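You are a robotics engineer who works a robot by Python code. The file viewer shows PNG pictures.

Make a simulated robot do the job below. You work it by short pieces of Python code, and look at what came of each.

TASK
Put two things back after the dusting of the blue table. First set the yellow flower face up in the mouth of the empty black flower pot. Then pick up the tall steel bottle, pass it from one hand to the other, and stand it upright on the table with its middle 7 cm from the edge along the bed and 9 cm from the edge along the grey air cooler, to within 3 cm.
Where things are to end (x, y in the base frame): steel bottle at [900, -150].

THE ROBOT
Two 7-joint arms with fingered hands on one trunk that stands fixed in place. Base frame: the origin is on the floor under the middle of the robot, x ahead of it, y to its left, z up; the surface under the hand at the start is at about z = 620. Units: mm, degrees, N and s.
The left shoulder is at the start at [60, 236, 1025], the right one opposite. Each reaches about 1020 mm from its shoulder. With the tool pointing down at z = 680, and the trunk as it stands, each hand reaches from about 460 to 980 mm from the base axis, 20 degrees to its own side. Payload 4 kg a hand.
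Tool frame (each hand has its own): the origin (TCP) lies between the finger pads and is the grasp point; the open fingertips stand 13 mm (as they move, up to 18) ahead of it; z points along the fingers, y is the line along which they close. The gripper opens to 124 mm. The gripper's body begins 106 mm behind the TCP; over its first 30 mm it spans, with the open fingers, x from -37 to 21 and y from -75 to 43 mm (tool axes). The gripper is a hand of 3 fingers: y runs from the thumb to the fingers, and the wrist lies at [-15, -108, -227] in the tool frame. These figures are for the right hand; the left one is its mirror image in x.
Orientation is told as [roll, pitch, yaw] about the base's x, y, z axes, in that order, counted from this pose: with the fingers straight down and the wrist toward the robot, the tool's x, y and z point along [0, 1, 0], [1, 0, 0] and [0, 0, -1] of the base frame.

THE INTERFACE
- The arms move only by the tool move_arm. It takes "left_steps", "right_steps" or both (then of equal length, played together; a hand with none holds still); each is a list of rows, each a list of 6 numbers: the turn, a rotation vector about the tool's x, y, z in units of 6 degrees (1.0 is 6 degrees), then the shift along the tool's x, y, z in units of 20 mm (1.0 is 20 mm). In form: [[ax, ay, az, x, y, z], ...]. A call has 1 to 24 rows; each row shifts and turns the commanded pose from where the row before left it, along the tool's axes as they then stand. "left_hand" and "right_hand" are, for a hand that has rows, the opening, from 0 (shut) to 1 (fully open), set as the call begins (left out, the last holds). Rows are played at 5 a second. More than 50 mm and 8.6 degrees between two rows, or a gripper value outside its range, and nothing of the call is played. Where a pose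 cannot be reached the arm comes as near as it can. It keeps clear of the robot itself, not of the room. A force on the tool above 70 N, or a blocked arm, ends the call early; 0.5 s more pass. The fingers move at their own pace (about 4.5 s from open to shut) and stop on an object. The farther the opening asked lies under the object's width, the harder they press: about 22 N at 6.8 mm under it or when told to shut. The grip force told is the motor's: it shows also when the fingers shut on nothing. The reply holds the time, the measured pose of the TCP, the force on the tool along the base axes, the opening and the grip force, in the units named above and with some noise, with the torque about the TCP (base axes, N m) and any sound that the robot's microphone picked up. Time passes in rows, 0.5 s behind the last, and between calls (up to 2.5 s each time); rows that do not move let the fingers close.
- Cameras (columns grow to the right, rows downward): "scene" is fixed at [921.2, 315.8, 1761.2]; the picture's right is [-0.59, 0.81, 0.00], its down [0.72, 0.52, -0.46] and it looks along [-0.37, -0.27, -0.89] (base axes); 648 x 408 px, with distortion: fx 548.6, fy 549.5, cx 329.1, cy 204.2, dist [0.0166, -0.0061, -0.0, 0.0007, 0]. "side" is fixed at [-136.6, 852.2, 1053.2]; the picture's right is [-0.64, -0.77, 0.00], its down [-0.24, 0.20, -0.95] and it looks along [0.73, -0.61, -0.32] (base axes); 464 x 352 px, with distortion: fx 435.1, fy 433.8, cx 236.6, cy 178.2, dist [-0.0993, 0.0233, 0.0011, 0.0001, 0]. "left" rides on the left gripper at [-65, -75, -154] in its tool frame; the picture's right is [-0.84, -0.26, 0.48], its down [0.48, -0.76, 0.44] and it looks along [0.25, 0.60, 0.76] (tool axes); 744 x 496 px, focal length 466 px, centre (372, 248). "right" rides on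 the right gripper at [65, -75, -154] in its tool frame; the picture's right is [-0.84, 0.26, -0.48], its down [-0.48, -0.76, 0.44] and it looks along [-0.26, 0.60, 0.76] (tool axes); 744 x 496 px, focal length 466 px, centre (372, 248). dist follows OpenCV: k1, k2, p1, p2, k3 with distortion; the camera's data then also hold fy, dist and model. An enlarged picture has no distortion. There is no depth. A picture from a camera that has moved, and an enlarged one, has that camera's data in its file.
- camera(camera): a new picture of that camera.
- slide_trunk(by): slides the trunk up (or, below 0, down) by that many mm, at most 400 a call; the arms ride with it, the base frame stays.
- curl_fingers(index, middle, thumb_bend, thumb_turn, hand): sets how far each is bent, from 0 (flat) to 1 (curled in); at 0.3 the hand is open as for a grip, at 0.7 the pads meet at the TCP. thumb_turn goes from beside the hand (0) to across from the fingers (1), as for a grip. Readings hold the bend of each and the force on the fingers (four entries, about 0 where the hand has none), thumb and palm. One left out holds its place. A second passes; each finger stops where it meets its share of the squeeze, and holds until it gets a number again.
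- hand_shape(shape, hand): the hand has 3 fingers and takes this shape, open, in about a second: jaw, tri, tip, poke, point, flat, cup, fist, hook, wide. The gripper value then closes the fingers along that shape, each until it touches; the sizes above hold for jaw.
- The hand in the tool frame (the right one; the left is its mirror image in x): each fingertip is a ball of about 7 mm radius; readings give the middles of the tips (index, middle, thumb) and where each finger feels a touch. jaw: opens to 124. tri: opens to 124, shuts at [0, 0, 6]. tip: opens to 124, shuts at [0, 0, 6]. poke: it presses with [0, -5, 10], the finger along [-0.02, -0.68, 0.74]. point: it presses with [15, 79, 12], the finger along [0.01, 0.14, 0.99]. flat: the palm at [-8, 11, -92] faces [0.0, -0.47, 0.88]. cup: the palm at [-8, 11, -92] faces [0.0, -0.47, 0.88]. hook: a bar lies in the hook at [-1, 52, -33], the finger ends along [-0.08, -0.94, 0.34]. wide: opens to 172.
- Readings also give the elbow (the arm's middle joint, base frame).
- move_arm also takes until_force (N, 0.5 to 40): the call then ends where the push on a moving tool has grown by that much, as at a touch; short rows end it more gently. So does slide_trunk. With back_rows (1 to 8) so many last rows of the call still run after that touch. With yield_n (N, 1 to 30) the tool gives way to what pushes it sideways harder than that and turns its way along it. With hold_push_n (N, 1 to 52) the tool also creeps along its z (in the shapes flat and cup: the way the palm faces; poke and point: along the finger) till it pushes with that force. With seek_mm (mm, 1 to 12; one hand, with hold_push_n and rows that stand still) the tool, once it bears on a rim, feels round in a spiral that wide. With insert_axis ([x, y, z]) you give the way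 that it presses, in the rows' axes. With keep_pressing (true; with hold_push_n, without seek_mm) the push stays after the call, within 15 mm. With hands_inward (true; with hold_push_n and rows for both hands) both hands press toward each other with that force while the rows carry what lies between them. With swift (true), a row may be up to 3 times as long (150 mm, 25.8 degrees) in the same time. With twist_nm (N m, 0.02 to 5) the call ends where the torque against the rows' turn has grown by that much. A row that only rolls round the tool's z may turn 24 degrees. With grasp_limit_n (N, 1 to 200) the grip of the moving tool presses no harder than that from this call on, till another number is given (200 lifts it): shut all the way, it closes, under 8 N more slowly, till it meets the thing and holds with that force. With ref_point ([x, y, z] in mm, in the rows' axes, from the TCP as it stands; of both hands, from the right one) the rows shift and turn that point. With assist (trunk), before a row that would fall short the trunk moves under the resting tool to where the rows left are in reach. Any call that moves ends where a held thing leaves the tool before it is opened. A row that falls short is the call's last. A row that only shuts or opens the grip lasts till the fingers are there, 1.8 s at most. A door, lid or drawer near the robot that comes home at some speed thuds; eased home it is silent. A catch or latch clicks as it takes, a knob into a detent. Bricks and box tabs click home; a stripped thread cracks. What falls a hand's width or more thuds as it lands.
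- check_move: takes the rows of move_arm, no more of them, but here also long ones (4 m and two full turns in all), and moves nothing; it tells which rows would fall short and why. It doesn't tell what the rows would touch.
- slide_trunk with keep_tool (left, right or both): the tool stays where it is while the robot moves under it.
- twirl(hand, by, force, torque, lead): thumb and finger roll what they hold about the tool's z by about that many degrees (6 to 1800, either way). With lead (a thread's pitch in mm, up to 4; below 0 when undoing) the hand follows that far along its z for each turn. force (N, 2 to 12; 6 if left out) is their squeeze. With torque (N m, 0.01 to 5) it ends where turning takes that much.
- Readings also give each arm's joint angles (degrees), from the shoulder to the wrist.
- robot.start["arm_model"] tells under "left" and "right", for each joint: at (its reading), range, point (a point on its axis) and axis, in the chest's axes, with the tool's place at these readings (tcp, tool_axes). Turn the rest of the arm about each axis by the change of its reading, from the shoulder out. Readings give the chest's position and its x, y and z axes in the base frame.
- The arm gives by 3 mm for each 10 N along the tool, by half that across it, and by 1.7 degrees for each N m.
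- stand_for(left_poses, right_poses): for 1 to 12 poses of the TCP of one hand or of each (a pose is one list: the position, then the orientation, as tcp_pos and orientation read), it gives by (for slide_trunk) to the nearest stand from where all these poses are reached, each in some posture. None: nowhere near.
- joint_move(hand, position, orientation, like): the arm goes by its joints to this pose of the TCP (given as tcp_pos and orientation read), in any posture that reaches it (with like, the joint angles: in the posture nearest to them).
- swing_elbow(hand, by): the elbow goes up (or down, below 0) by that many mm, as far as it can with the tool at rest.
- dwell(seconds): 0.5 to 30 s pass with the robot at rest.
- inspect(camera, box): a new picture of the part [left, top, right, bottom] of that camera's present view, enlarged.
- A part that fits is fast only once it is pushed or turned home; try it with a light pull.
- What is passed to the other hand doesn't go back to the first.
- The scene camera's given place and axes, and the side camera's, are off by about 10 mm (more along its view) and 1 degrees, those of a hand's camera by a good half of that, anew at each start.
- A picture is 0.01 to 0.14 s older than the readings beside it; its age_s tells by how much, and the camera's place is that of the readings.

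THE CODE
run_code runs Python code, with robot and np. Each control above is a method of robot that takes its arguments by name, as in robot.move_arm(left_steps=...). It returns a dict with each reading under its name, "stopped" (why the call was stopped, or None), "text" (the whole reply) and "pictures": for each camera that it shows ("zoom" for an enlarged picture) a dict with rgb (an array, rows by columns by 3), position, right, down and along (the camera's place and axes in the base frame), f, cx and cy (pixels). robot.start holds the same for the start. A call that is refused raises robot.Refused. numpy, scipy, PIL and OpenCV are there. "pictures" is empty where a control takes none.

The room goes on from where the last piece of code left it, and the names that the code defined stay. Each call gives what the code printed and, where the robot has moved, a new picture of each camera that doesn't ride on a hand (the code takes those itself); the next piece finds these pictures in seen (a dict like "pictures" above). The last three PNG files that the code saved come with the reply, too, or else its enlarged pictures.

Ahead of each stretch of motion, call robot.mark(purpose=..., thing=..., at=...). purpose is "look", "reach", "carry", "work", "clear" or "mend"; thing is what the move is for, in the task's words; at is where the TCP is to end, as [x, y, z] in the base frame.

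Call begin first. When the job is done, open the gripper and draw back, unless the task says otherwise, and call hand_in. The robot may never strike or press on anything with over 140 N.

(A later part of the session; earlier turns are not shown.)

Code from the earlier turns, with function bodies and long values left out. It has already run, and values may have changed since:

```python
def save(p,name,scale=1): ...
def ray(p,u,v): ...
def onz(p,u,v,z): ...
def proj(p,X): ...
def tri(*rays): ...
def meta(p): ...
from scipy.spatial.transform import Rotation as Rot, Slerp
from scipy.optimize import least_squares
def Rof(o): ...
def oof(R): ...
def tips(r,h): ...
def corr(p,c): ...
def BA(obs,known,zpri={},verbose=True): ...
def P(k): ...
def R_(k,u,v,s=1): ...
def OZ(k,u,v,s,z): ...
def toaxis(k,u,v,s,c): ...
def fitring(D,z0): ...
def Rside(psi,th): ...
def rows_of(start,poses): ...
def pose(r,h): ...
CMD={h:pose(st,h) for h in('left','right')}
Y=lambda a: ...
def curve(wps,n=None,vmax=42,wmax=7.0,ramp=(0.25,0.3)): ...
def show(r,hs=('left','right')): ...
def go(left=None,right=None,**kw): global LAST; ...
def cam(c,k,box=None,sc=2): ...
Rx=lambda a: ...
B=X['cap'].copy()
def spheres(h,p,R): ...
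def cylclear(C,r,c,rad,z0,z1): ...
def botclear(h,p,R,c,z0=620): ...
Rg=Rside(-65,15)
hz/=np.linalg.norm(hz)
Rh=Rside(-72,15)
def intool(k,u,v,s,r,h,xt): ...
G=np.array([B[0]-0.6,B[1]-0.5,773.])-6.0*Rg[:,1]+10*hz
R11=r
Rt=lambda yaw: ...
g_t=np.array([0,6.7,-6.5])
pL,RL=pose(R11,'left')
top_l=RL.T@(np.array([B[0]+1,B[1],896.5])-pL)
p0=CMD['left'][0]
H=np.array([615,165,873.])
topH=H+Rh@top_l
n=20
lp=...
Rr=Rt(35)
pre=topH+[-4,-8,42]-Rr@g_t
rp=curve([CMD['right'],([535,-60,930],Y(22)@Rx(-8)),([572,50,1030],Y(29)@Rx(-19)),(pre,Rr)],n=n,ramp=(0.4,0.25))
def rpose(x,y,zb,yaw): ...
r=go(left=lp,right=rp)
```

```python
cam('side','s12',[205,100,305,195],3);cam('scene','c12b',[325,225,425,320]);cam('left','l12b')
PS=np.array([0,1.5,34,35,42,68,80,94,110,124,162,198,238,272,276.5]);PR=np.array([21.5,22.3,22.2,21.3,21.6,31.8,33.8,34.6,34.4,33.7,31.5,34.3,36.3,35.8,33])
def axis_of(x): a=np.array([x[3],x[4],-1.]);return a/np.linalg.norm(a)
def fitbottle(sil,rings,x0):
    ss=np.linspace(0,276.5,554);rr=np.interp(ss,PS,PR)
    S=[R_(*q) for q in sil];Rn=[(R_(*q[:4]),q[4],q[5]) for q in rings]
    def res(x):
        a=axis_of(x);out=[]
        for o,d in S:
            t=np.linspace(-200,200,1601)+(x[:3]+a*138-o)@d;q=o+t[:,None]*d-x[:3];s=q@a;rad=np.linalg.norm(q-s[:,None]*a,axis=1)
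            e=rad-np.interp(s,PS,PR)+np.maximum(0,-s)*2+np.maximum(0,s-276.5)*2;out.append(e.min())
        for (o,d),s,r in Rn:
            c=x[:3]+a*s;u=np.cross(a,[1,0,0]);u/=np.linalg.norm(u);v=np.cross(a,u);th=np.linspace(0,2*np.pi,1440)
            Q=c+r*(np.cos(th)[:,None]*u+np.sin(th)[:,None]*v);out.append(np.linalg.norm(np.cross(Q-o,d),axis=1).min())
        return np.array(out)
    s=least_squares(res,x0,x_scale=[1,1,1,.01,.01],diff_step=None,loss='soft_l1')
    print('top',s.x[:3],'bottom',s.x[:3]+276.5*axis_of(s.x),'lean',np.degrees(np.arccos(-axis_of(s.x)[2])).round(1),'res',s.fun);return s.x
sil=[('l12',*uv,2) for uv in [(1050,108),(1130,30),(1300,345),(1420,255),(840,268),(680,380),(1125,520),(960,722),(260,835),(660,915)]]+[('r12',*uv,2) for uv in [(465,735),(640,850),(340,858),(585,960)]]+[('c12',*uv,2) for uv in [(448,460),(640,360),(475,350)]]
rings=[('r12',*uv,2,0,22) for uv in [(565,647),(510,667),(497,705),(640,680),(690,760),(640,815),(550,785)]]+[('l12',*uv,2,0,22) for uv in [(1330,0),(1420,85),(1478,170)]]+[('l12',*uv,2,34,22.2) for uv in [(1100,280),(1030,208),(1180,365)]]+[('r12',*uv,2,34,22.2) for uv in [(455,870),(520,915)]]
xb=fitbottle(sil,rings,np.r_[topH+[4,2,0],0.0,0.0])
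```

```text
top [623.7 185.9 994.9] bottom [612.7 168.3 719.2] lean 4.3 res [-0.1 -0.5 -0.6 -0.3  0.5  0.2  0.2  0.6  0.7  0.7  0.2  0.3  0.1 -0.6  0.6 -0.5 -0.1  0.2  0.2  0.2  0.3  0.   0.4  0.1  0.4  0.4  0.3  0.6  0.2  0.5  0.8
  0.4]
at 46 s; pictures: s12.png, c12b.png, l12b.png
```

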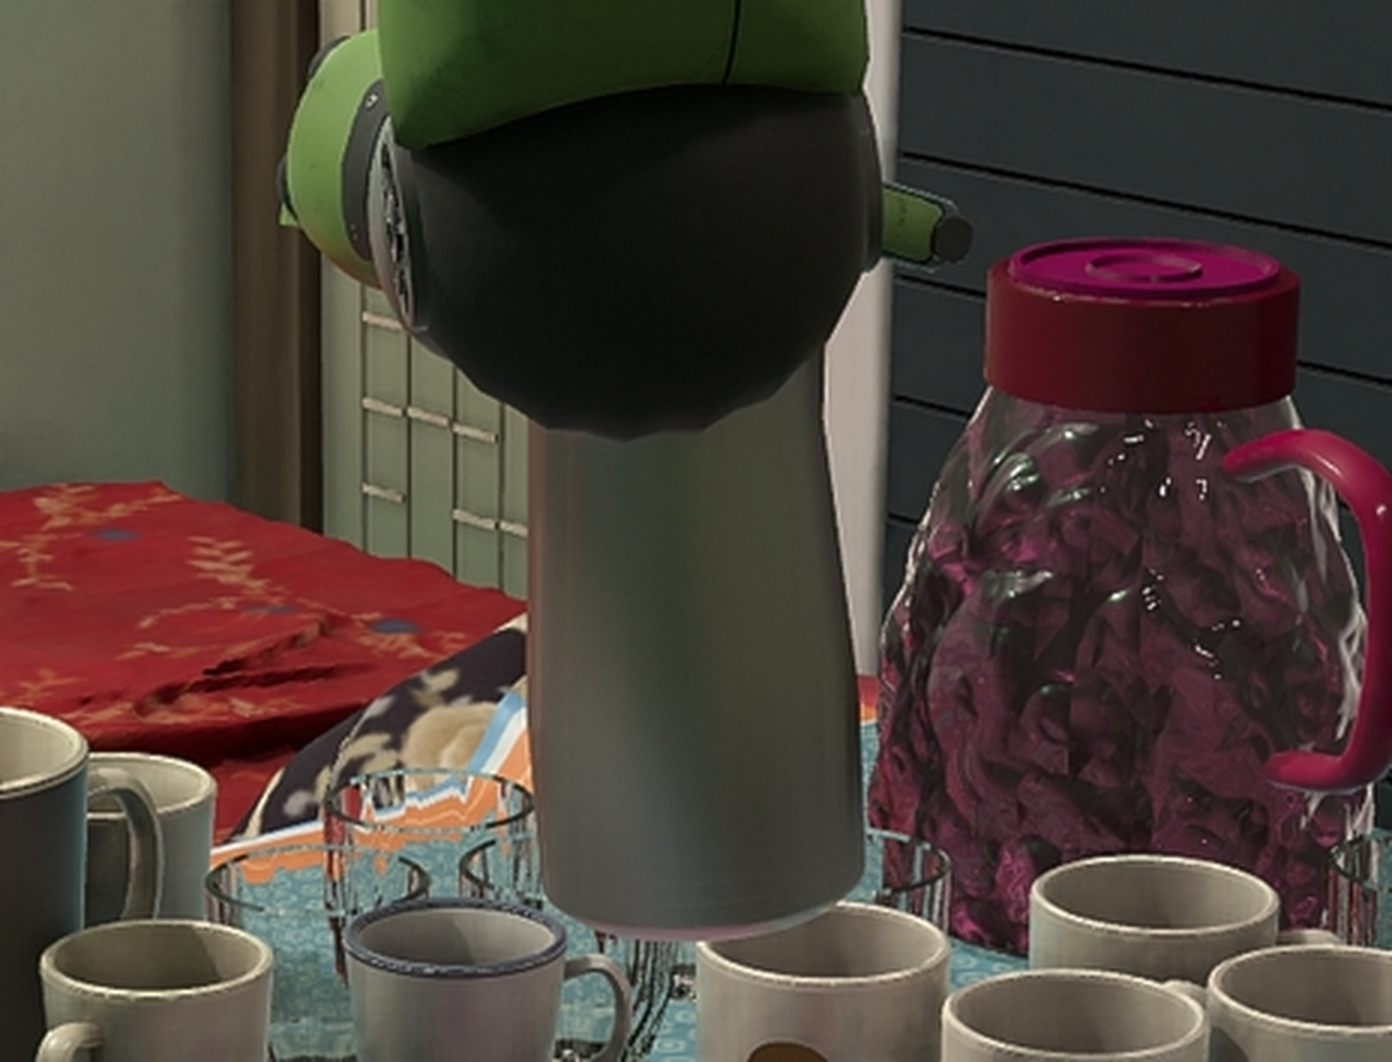

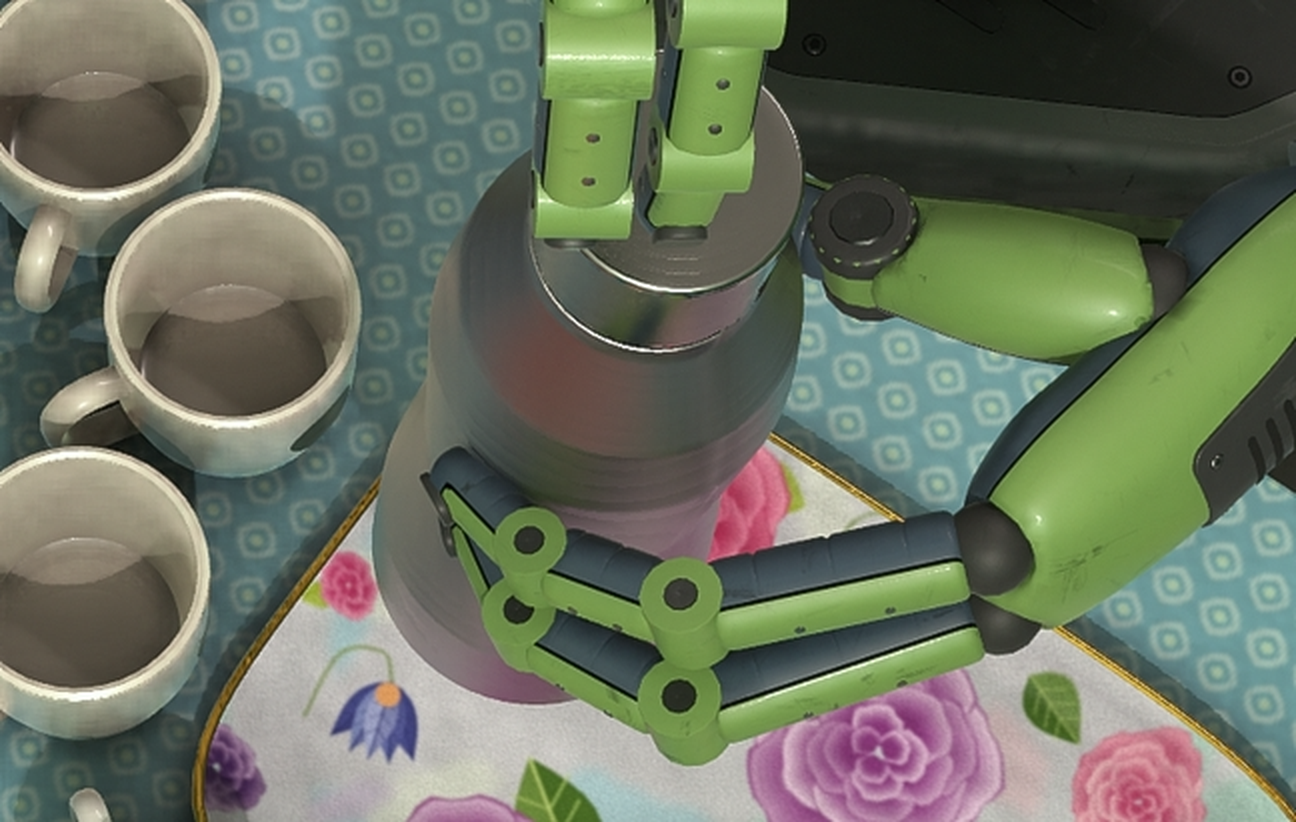

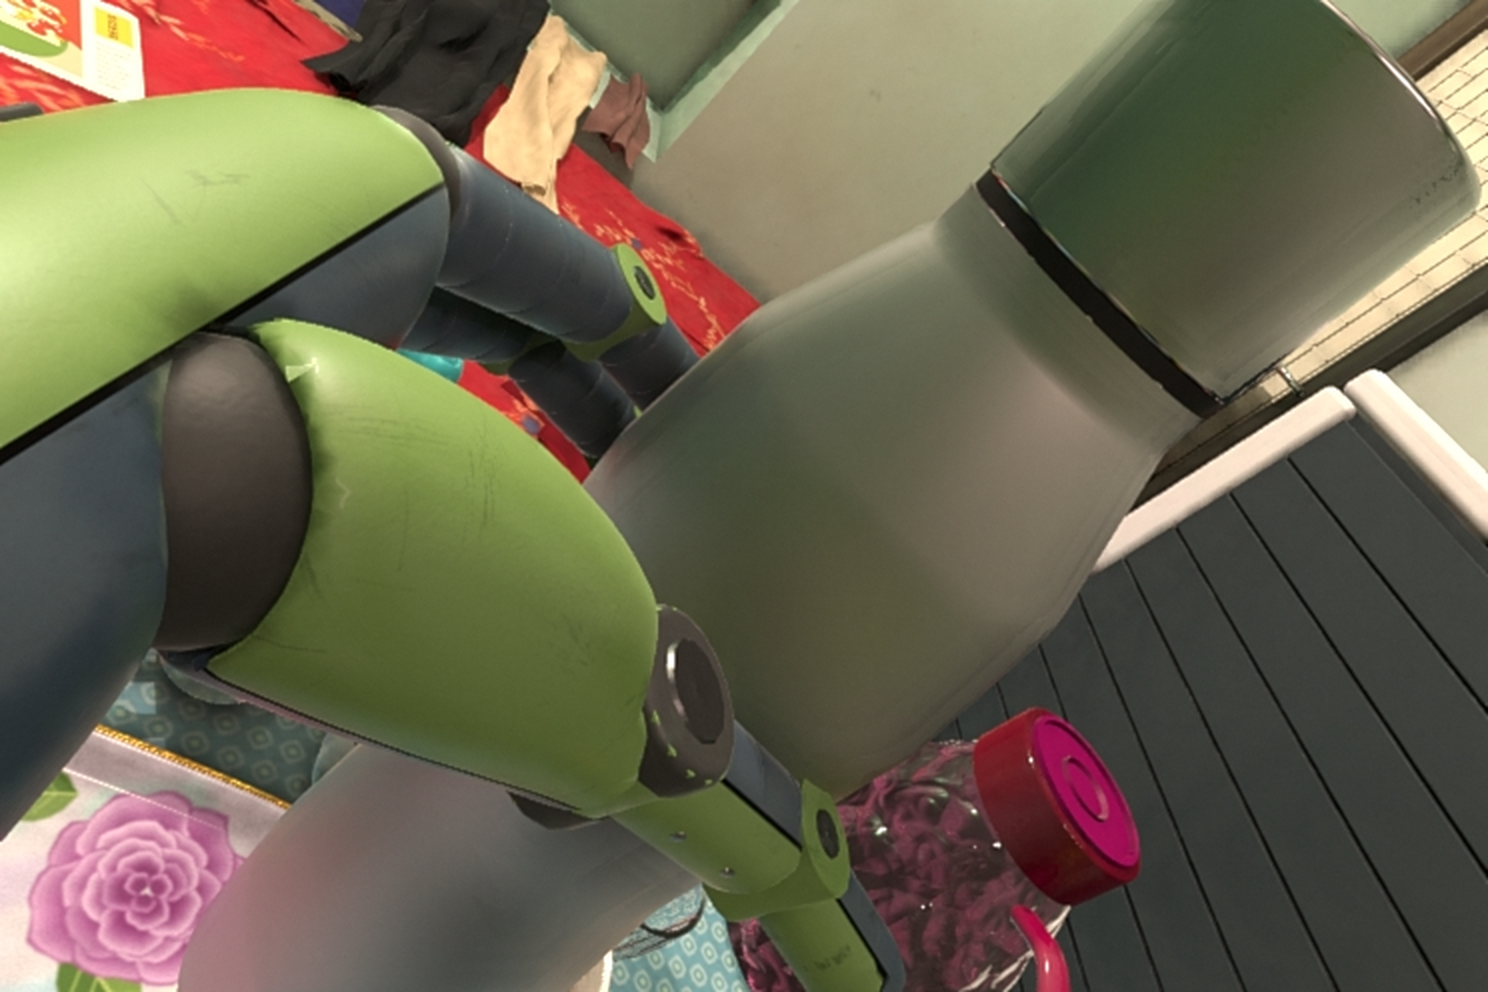

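```python
sil+=[('s12',*uv,3) for uv in [(530,450),(528,640),(538,830),(823,420),(852,640),(864,820)]]+[('c12b',*uv,2) for uv in [(374,545),(530,704),(430,330),(802,310)]]
rings+=[('c12b',*uv,2,0,22) for uv in [(803,175),(690,292),(600,262),(770,92)]]
xb=fitbottle(sil,rings,xb)
def align(a,b):
    v=np.cross(a,b);s=np.linalg.norm(v);return Rot.from_rotvec(v/s*np.arctan2(s,np.dot(a,b))).as_matrix() if s>1e-9 else np.eye(3)
ax=axis_of(xb);Rr2=align([0,0,-1.],ax)@Rr
off=np.array([0.4,-0.8,1.2])
gp=xb[:3]+15.5*ax-Rr2@g_t-off
robot.mark(purpose='reach',thing='steel bottle',at=[float(a) for a in gp])
r=go(right=curve([CMD['right'],(gp-30*ax,Rr2),(gp,Rr2)],n=7,ramp=(0.3,0.45)),right_hand=0.62,grasp_limit_n=200)
R13=r
cam('left','l13');cam('right','r13');cam('scene','c13',[325,215,425,310])
```

```text
top [623.9 186.  994.8] bottom [612.8 167.7 719.1] lean 4.4 res [-0.2 -0.7 -0.4 -0.1  0.5  0.2  0.4  0.6  1.1  0.6  0.1  0.4  0.2 -0.7 -0.  -0.3 -0.2 -0.5 -0.1 -0.3 -0.9 -0.3 -0.2  0.7 -0.3  0.2 -0.3  0.2  0.3  0.2  0.3
  0.1  0.6  0.2  0.6  0.6  0.4  0.5  0.1  0.5  0.7  0.3  0.6  1.2  0.2  0.2]
t 47.9 stopped None
   right_tcp_pos: [620.1, 183.0, 971.9]
   right_orientation: [-1.9, -21.1, 35.6]
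   right_contact_force: [-0.1, 0.7, -0.1]
   right_ft_torque: [-0.01, 0.03, -0.04]
   right_gripper_width: 74.8
   right_grip_force: 0.1
   right_shape: jaw
   right_bend: [0.46, 0.45, 0.46, 1.0]
   right_finger forces: [0.0, 0.0, 0.1, 0.0, 0.1, 0.1]
   right_fingertips: [[8.1, 45.9, 5.7], [-9.1, 45.2, 4.5], [-0.5, -45.0, 5.2]]
   right_joint angles: [-58.3, 41.6, -26.2, 105.5, 9.0, -10.1, -8.8]
   right_elbow: [224.8, -106.4, 1362.7]
   right joints allow a turn about the tool's z of: [70.0, -200.0]
   trunk travel left (down, up): [-388.0, 202.0]
   chest position: [1.8, 0.8, 1025.6]
at 48 s; pictures: scene, side, l13.png, r13.png, c13.png
```

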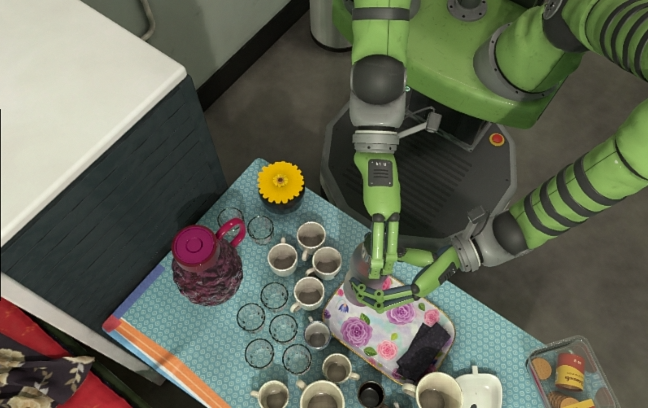

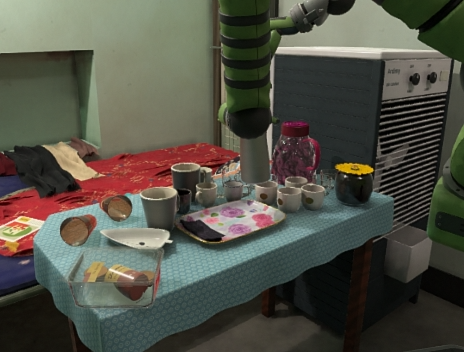

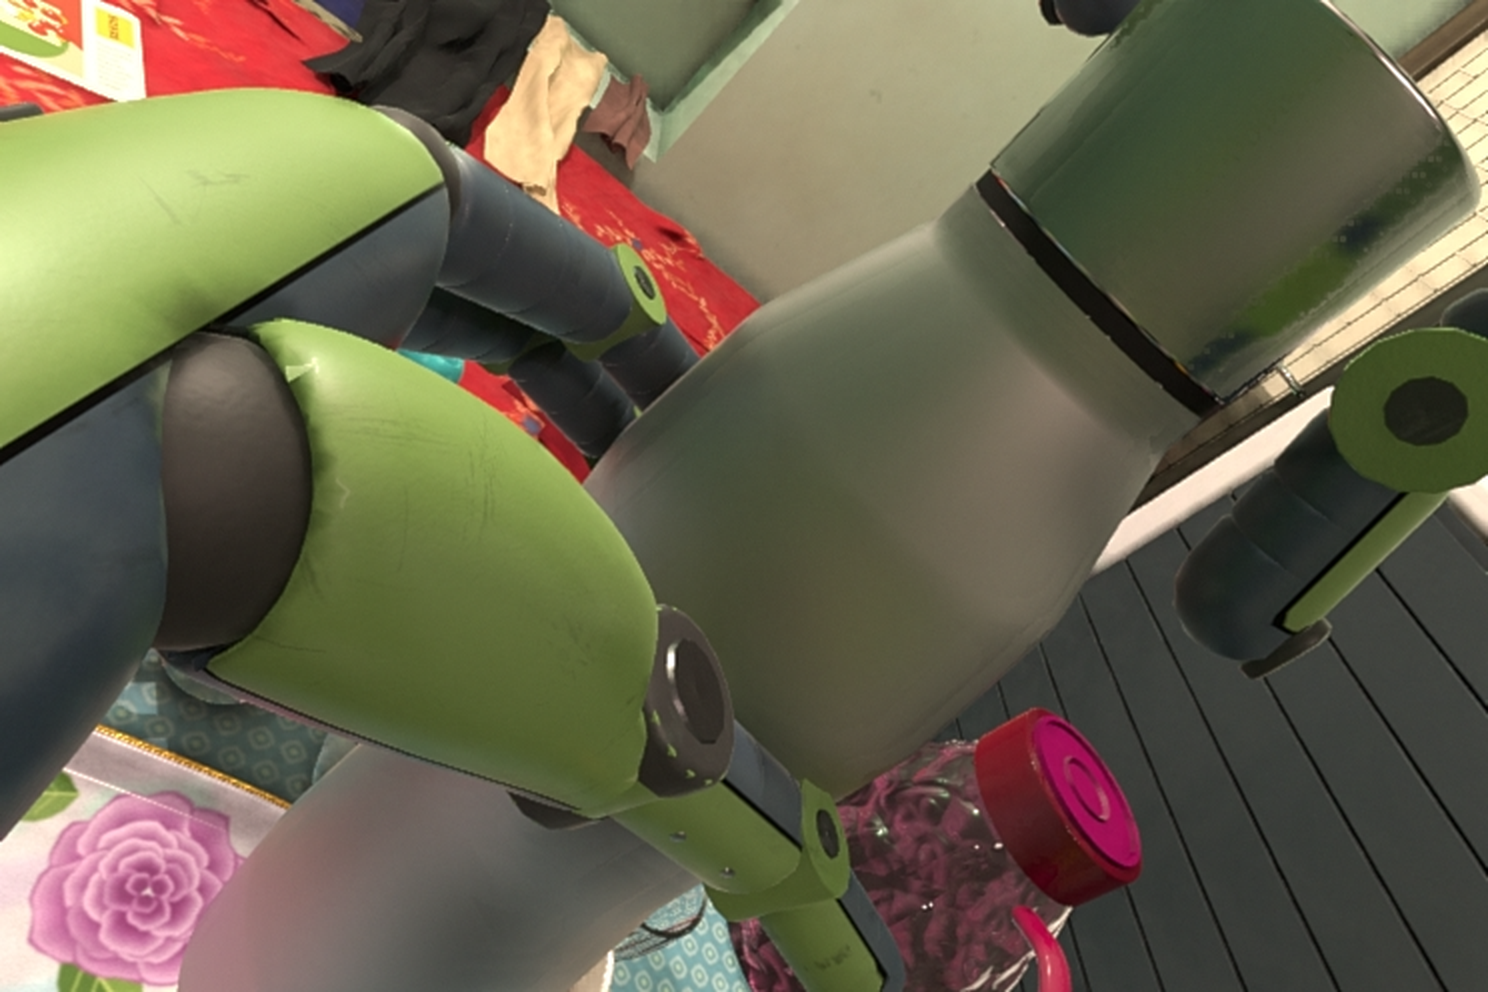

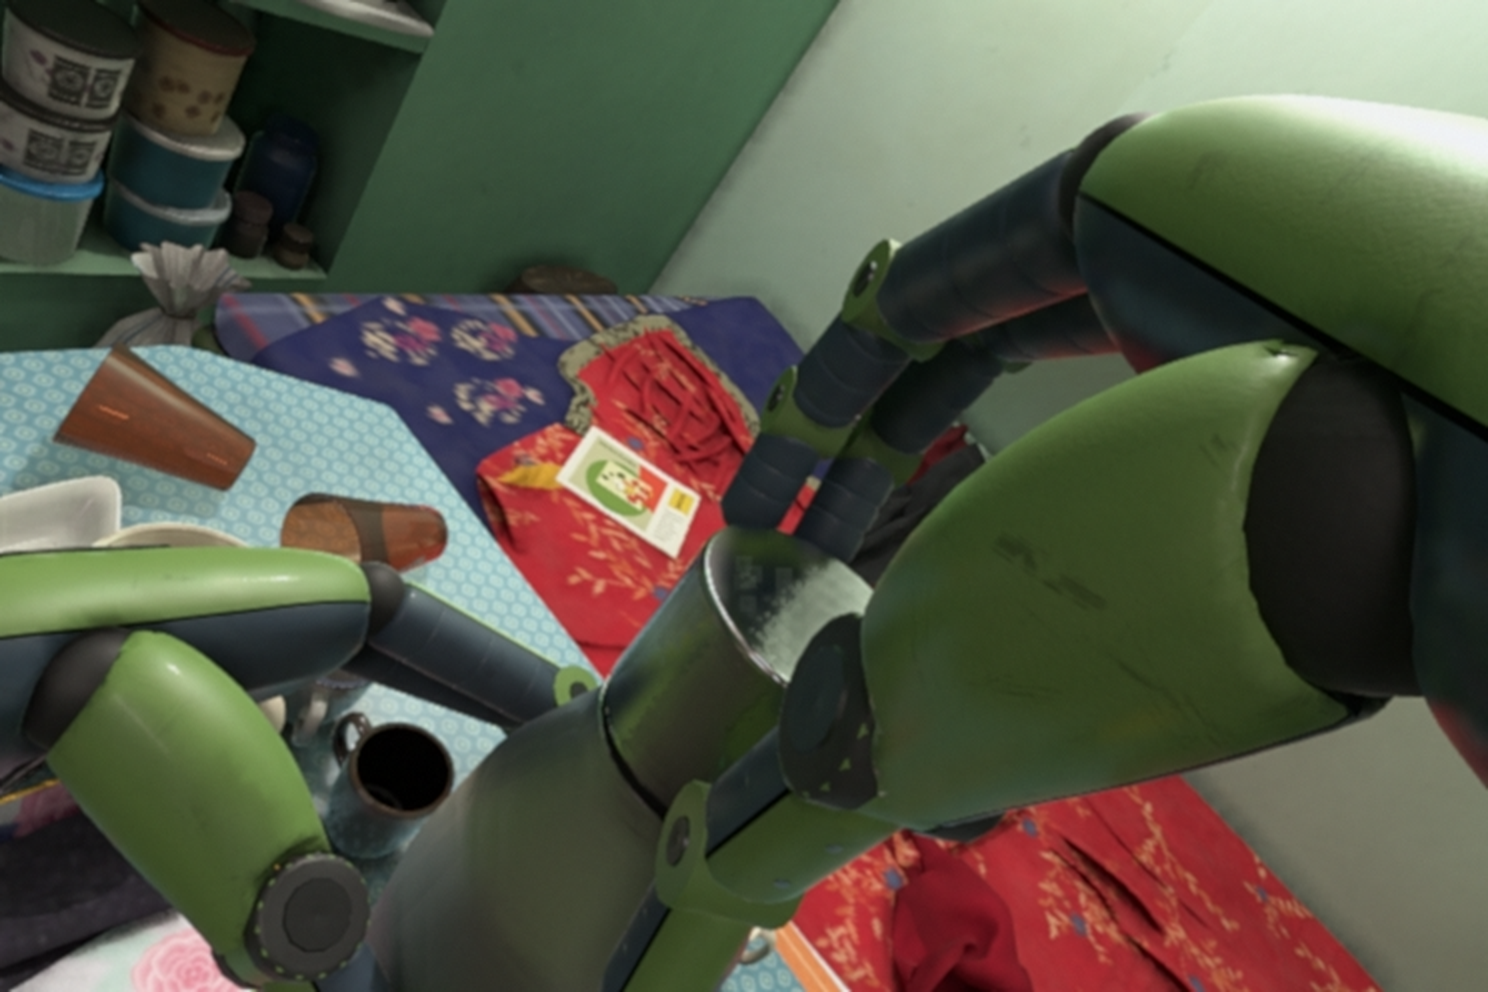

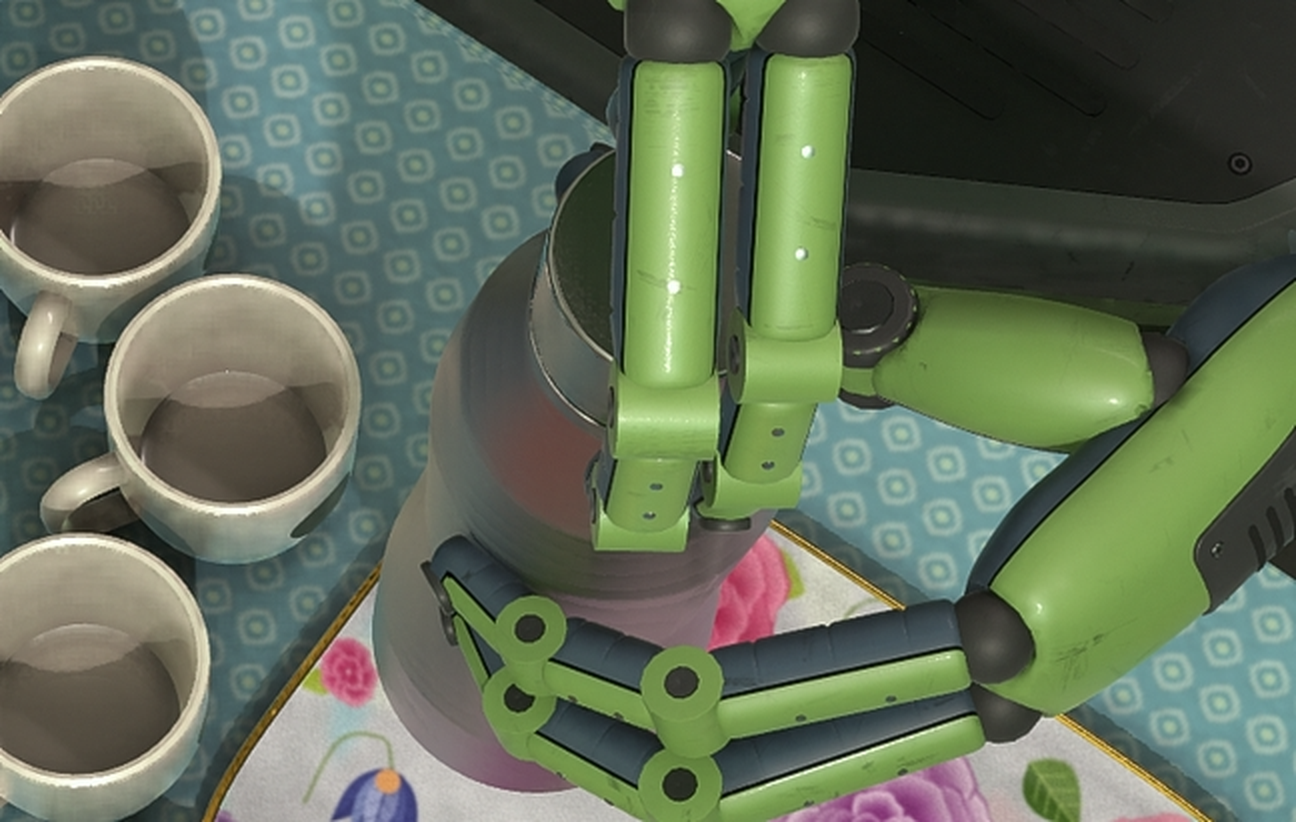

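```python
sil13=[('r13',*uv,2) for uv in [(690,578),(630,655),(470,775),(400,860)]]
rings13=[('r13',*uv,2,0,22) for uv in [(705,560),(735,528),(800,538),(860,575),(730,630),(775,678)]]+[('r13',*uv,2,34,22.2) for uv in [(606,715),(640,780)]]
x2=fitbottle(sil13+sil[:10]+sil[17:],rings13+rings[7:13],xb)
p,R=pose(R13,'right');gt=R.T@(x2[:3]+15.5*axis_of(x2)-p);print(gt)
if np.linalg.norm(gt-g_t)<3:
    r=go(right=[CMD['right']]*2,right_hand=0.0,grasp_limit_n=18);R14=r
    show(r,['left'])
    cam('left','l14');cam('right','r14');cam('scene','c14',[325,215,425,310])
```

```text
top [622.1 187.  994.6] bottom [613.3 167.5 718.9] lean 4.4 res [-0.6 -0.   0.3  1.4 -0.3 -0.8 -0.8 -0.6  0.5  0.1  0.2  0.3  1.1  0.5 -0.4 -0.1 -0.3 -1.  -0.2 -0.1  0.3 -0.5  1.1 -1.4  0.7  0.1  0.   0.2  0.7  0.5  0.2
  0.9  0.5  0.5  0.2  0.4  0.1  0.3]
[ 1.3  5.3 -5.8]
t 49.5 stopped None
   right_tcp_pos: [619.9, 182.6, 971.9]
   right_orientation: [-1.8, -20.8, 35.5]
   right_contact_force: [-1.4, -0.8, -0.2]
   right_mean force: [-0.41, -0.02, 0.22]
   right_ft_torque: [-0.04, 0.14, -0.06]
   right_gripper_width: 48.8
   right_grip_force: 18.1
   right_shape: jaw
   right_bend: [0.53, 0.53, 0.55, 1.0]
   right_finger forces: [9.5, 5.4, 0.0, 0.0, 16.3, 0.0]
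   right_fingertips: [[8.2, 34.0, 4.9], [-8.9, 33.3, 5.8], [-0.2, -29.1, 7.0]]
   right_touch: [[7.2, 29.1, 3.1], [-7.3, 29.9, 2.1], [-0.4, -25.1, 12.1]]
   right_joint angles: [-58.4, 41.6, -26.3, 105.4, 9.1, -9.8, -8.8]
   right_elbow: [224.8, -106.4, 1362.7]
   right joints allow a turn about the tool's z of: [70.0, -200.0]
   trunk travel left (down, up): [-388.0, 202.0]
   chest position: [1.8, 0.9, 1025.6]
t 49.5 stopped None
   left_tcp_pos: [615.4, 166.8, 871.6]
   left_orientation: [-75.0, 0.2, 18.3]
   left_contact_force: [2.1, 1.1, -1.7]
   left_mean force: [0.3, 0.07, -2.12]
   left_ft_torque: [-0.02, 0.04, 0.0]
   left_gripper_width: 81.4
   left_grip_force: 22.0
   left_shape: jaw
   left_bend: [0.47, 0.46, 0.42, 0.99]
   left_finger forces: [13.8, 6.6, 0.1, 0.1, 18.6, 0.1]
   left_fingertips: [[-7.1, 42.1, 5.3], [9.9, 42.5, 6.2], [0.3, -45.4, 6.2]]
   left_touch: [[-6.8, 40.5, 2.1], [9.0, 39.1, 4.9], [-2.7, -23.0, -22.7]]
   left_joint angles: [21.3, 38.3, 1.8, 127.6, 126.2, 57.7, -105.5]
   left_elbow: [316.4, 429.6, 1263.3]
   trunk travel left (down, up): [-388.0, 202.0]
   chest position: [1.8, 0.9, 1025.6]
at 50 s; pictures: scene, side, l14.png, r14.png, c14.png
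```

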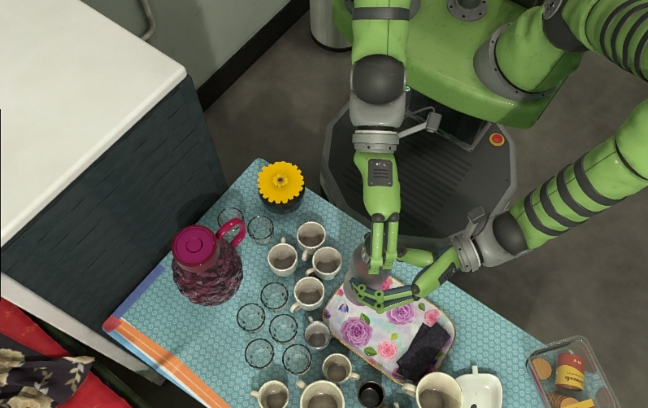

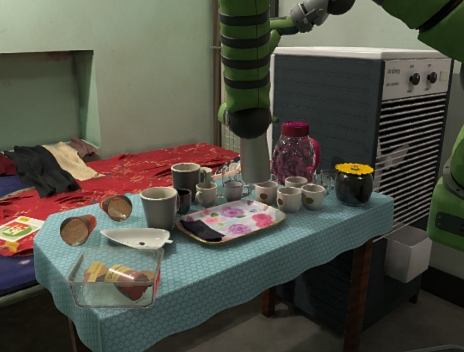

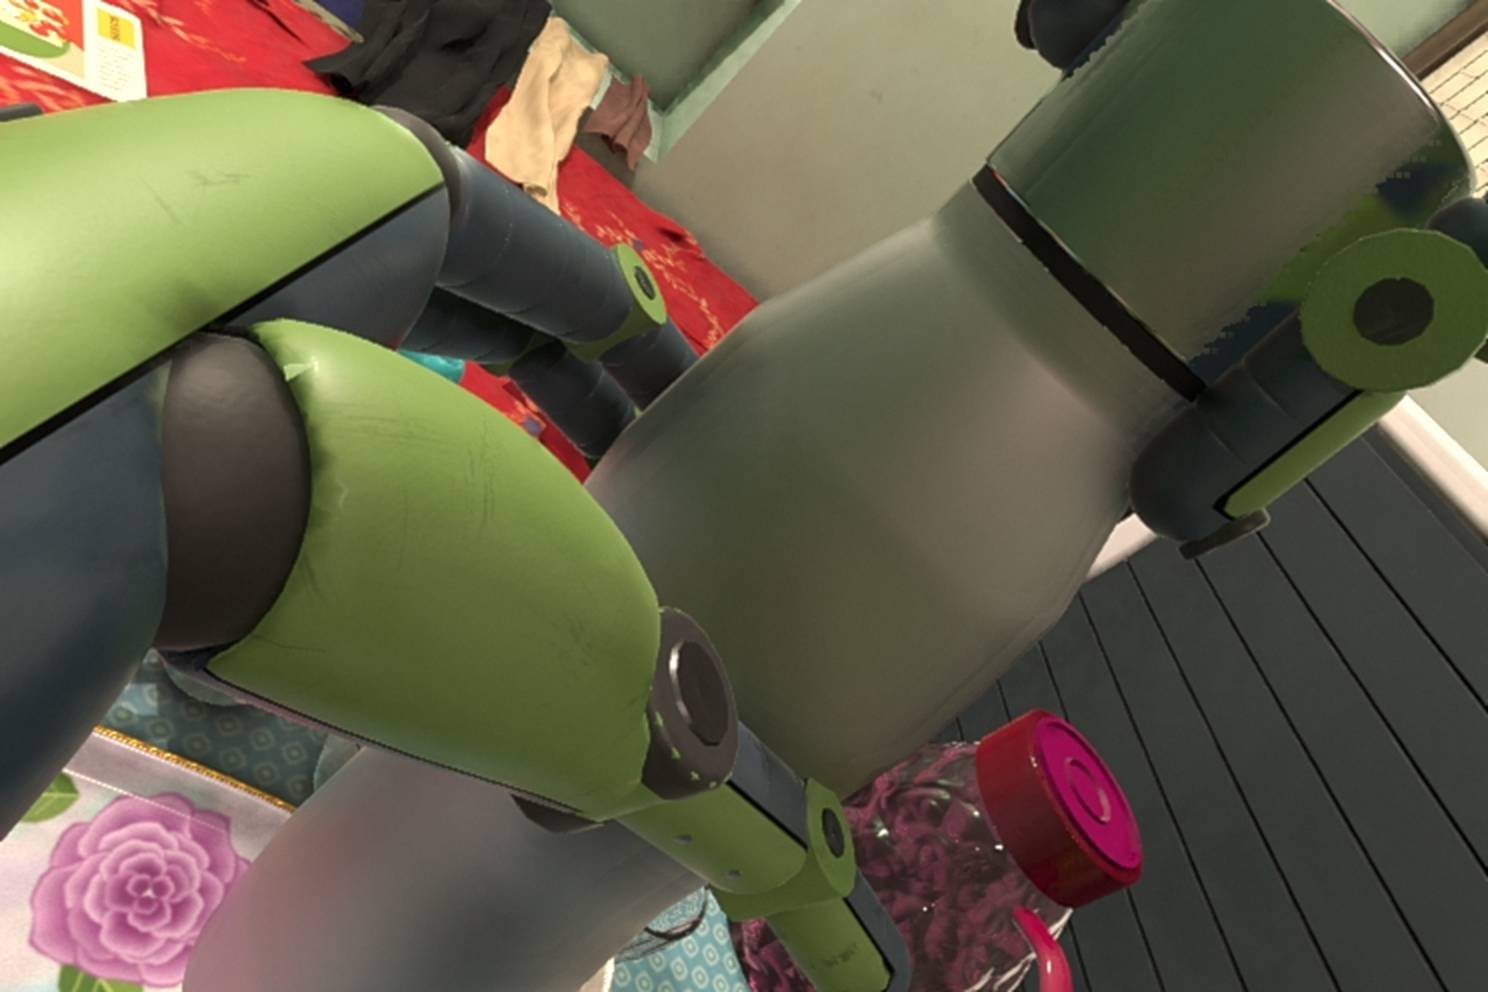

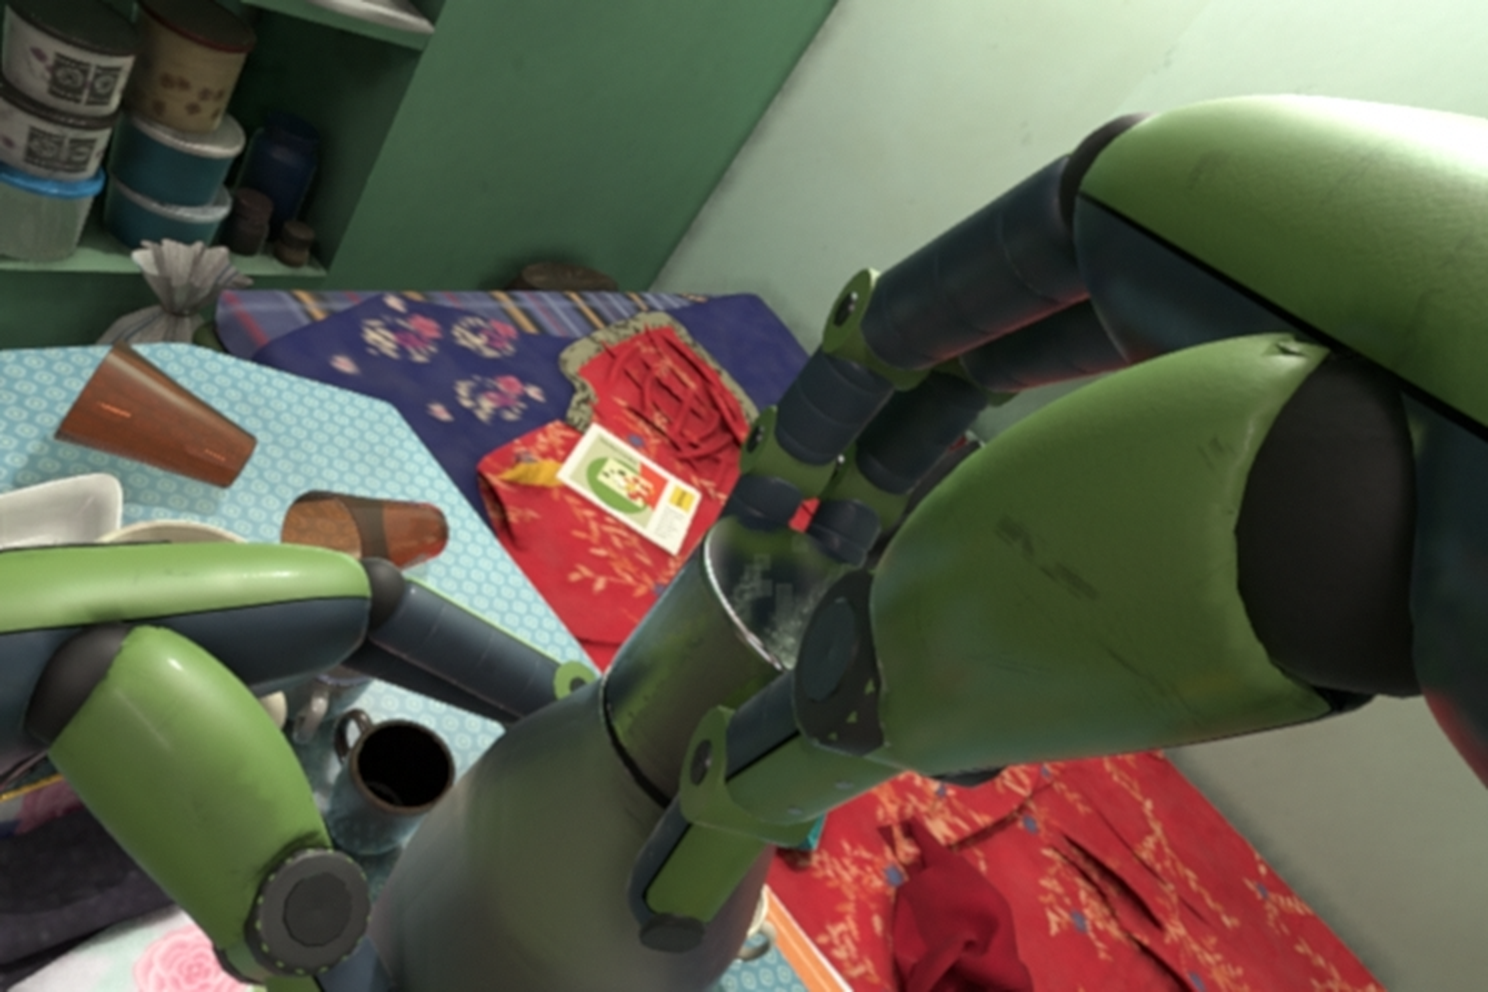

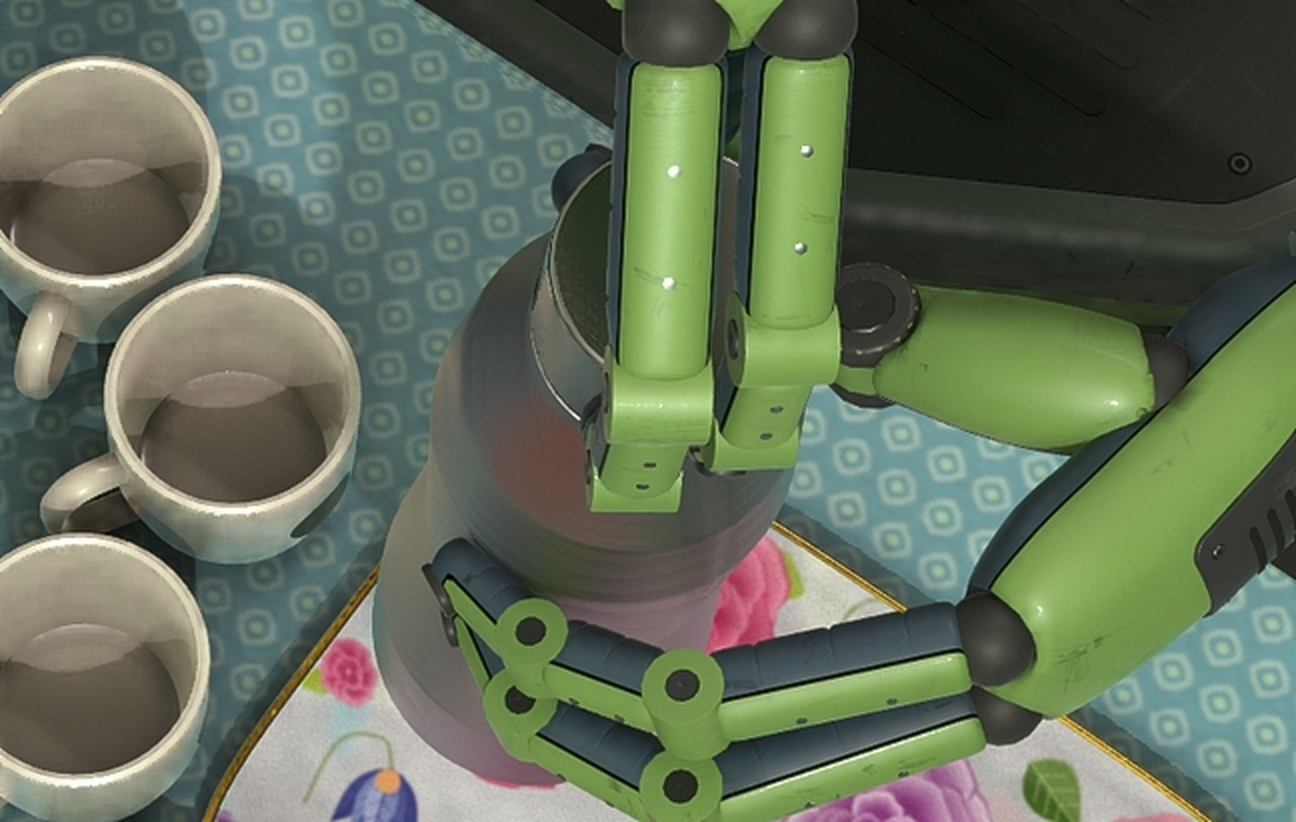

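```python
p0,Rl=CMD['left']
back=p0-150*Rl[:,2]
robot.mark(purpose='clear',thing='steel bottle',at=[float(a) for a in back])
r=go(left=[CMD['left']],left_hand=1.0);show(r,['right'])
if not r['stopped'] and r['right_gripper_width']>42 and r['right_grip_force']>12 and r['left_gripper_width']>105:
    r=go(left=curve([CMD['left'],(back,Rl)],n=7,ramp=(0.4,0.4)));show(r,['right'])
R15=r
cam('left','l15');cam('right','r15');cam('scene','c15',[315,215,435,330])
```

```text
t 51.1 stopped None
   left_tcp_pos: [615.0, 166.4, 871.9]
   left_orientation: [-74.8, 0.1, 18.1]
   left_contact_force: [-0.6, 0.2, -0.5]
   left_mean force: [0.62, 0.26, -0.39]
   left_ft_torque: [0.01, 0.01, -0.01]
   left_gripper_width: 117.0
   left_grip_force: 0.0
   left_shape: jaw
   left_bend: [0.3, 0.3, 0.34, 0.98]
   left_finger forces: [0.0, 0.1, 0.1, 0.0, 0.0, 0.1]
   left_fingertips: [[-8.1, 69.4, 4.5], [9.7, 69.5, 4.9], [-0.7, -68.9, 2.9]]
   left_joint angles: [21.2, 38.2, 1.8, 127.6, 126.2, 57.6, -105.6]
   left_elbow: [318.8, 425.3, 1260.0]
   left joints allow a turn about the tool's z of: [110.0, -50.0]
   trunk travel left (down, up): [-388.0, 202.0]
   chest position: [1.8, 0.9, 1025.6]
t 51.1 stopped None
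   right_tcp_pos: [618.5, 184.8, 970.1]
   right_orientation: [-1.7, -21.1, 35.5]
   right_contact_force: [-0.7, -0.5, 0.1]
   right_mean force: [-0.71, -0.31, -0.2]
   right_ft_torque: [0.01, -0.01, -0.01]
   right_gripper_width: 48.0
   right_grip_force: 17.6
   right_shape: jaw
   right_bend: [0.54, 0.53, 0.55, 1.0]
   right_finger forces: [11.1, 5.9, 0.1, 0.0, 17.2, 0.0]
   right_fingertips: [[8.7, 32.7, 5.4], [-8.9, 33.3, 5.8], [0.7, -27.1, 8.6]]
   right_touch: [[7.2, 29.2, 3.0], [-6.8, 29.3, 2.5], [3.4, -9.9, -14.9]]
   right_joint angles: [-58.3, 41.7, -26.1, 105.5, 9.0, -10.1, -8.8]
   right_elbow: [229.5, -105.6, 1364.3]
   trunk travel left (down, up): [-388.0, 202.0]
   chest position: [1.8, 0.9, 1025.6]
t 53.0 stopped None
   left_tcp_pos: [569.6, 304.4, 912.0]
   left_orientation: [-74.8, 0.1, 18.1]
   left_contact_force: [0.8, 0.1, -0.4]
   left_ft_torque: [-0.01, -0.03, 0.01]
   left_gripper_width: 116.9
   left_grip_force: 0.1
   left_shape: jaw
   left_bend: [0.3, 0.3, 0.34, 0.98]
   left_finger forces: [0.1, 0.0, 0.0, 0.0, 0.0, 0.1]
   left_fingertips: [[-8.1, 69.4, 4.5], [9.7, 69.5, 4.9], [-0.7, -68.9, 2.9]]
   left_joint angles: [32.5, 27.3, -5.2, 125.6, 102.0, 60.9, -87.6]
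   left_elbow: [241.1, 463.5, 1298.9]
   left joints allow a turn about the tool's z of: [120.0, -220.0]
   trunk travel left (down, up): [-388.0, 202.0]
   chest position: [1.6, 1.1, 1025.6]
t 53.0 stopped None
   right_tcp_pos: [618.5, 184.9, 970.1]
   right_orientation: [-1.9, -21.0, 35.6]
   right_contact_force: [0.1, 0.6, 0.0]
   right_ft_torque: [0.0, 0.01, -0.01]
   right_gripper_width: 47.6
   right_grip_force: 17.8
   right_shape: jaw
   right_bend: [0.54, 0.53, 0.55, 1.0]
   right_finger forces: [11.0, 5.9, 0.0, 0.0, 17.2, 0.0]
   right_fingertips: [[8.7, 32.7, 5.4], [-8.9, 33.3, 5.8], [0.7, -27.1, 8.6]]
   right_touch: [[7.0, 29.0, 2.8], [-7.5, 28.3, 2.8], [2.6, -10.2, -14.3]]
   right_joint angles: [-58.2, 41.6, -26.0, 105.5, 8.9, -10.2, -8.8]
   right_elbow: [227.6, -104.9, 1363.6]
   trunk travel left (down, up): [-388.0, 202.0]
   chest position: [1.6, 1.1, 1025.6]
at 54 s; pictures: scene, side, l15.png, r15.png, c15.png
```

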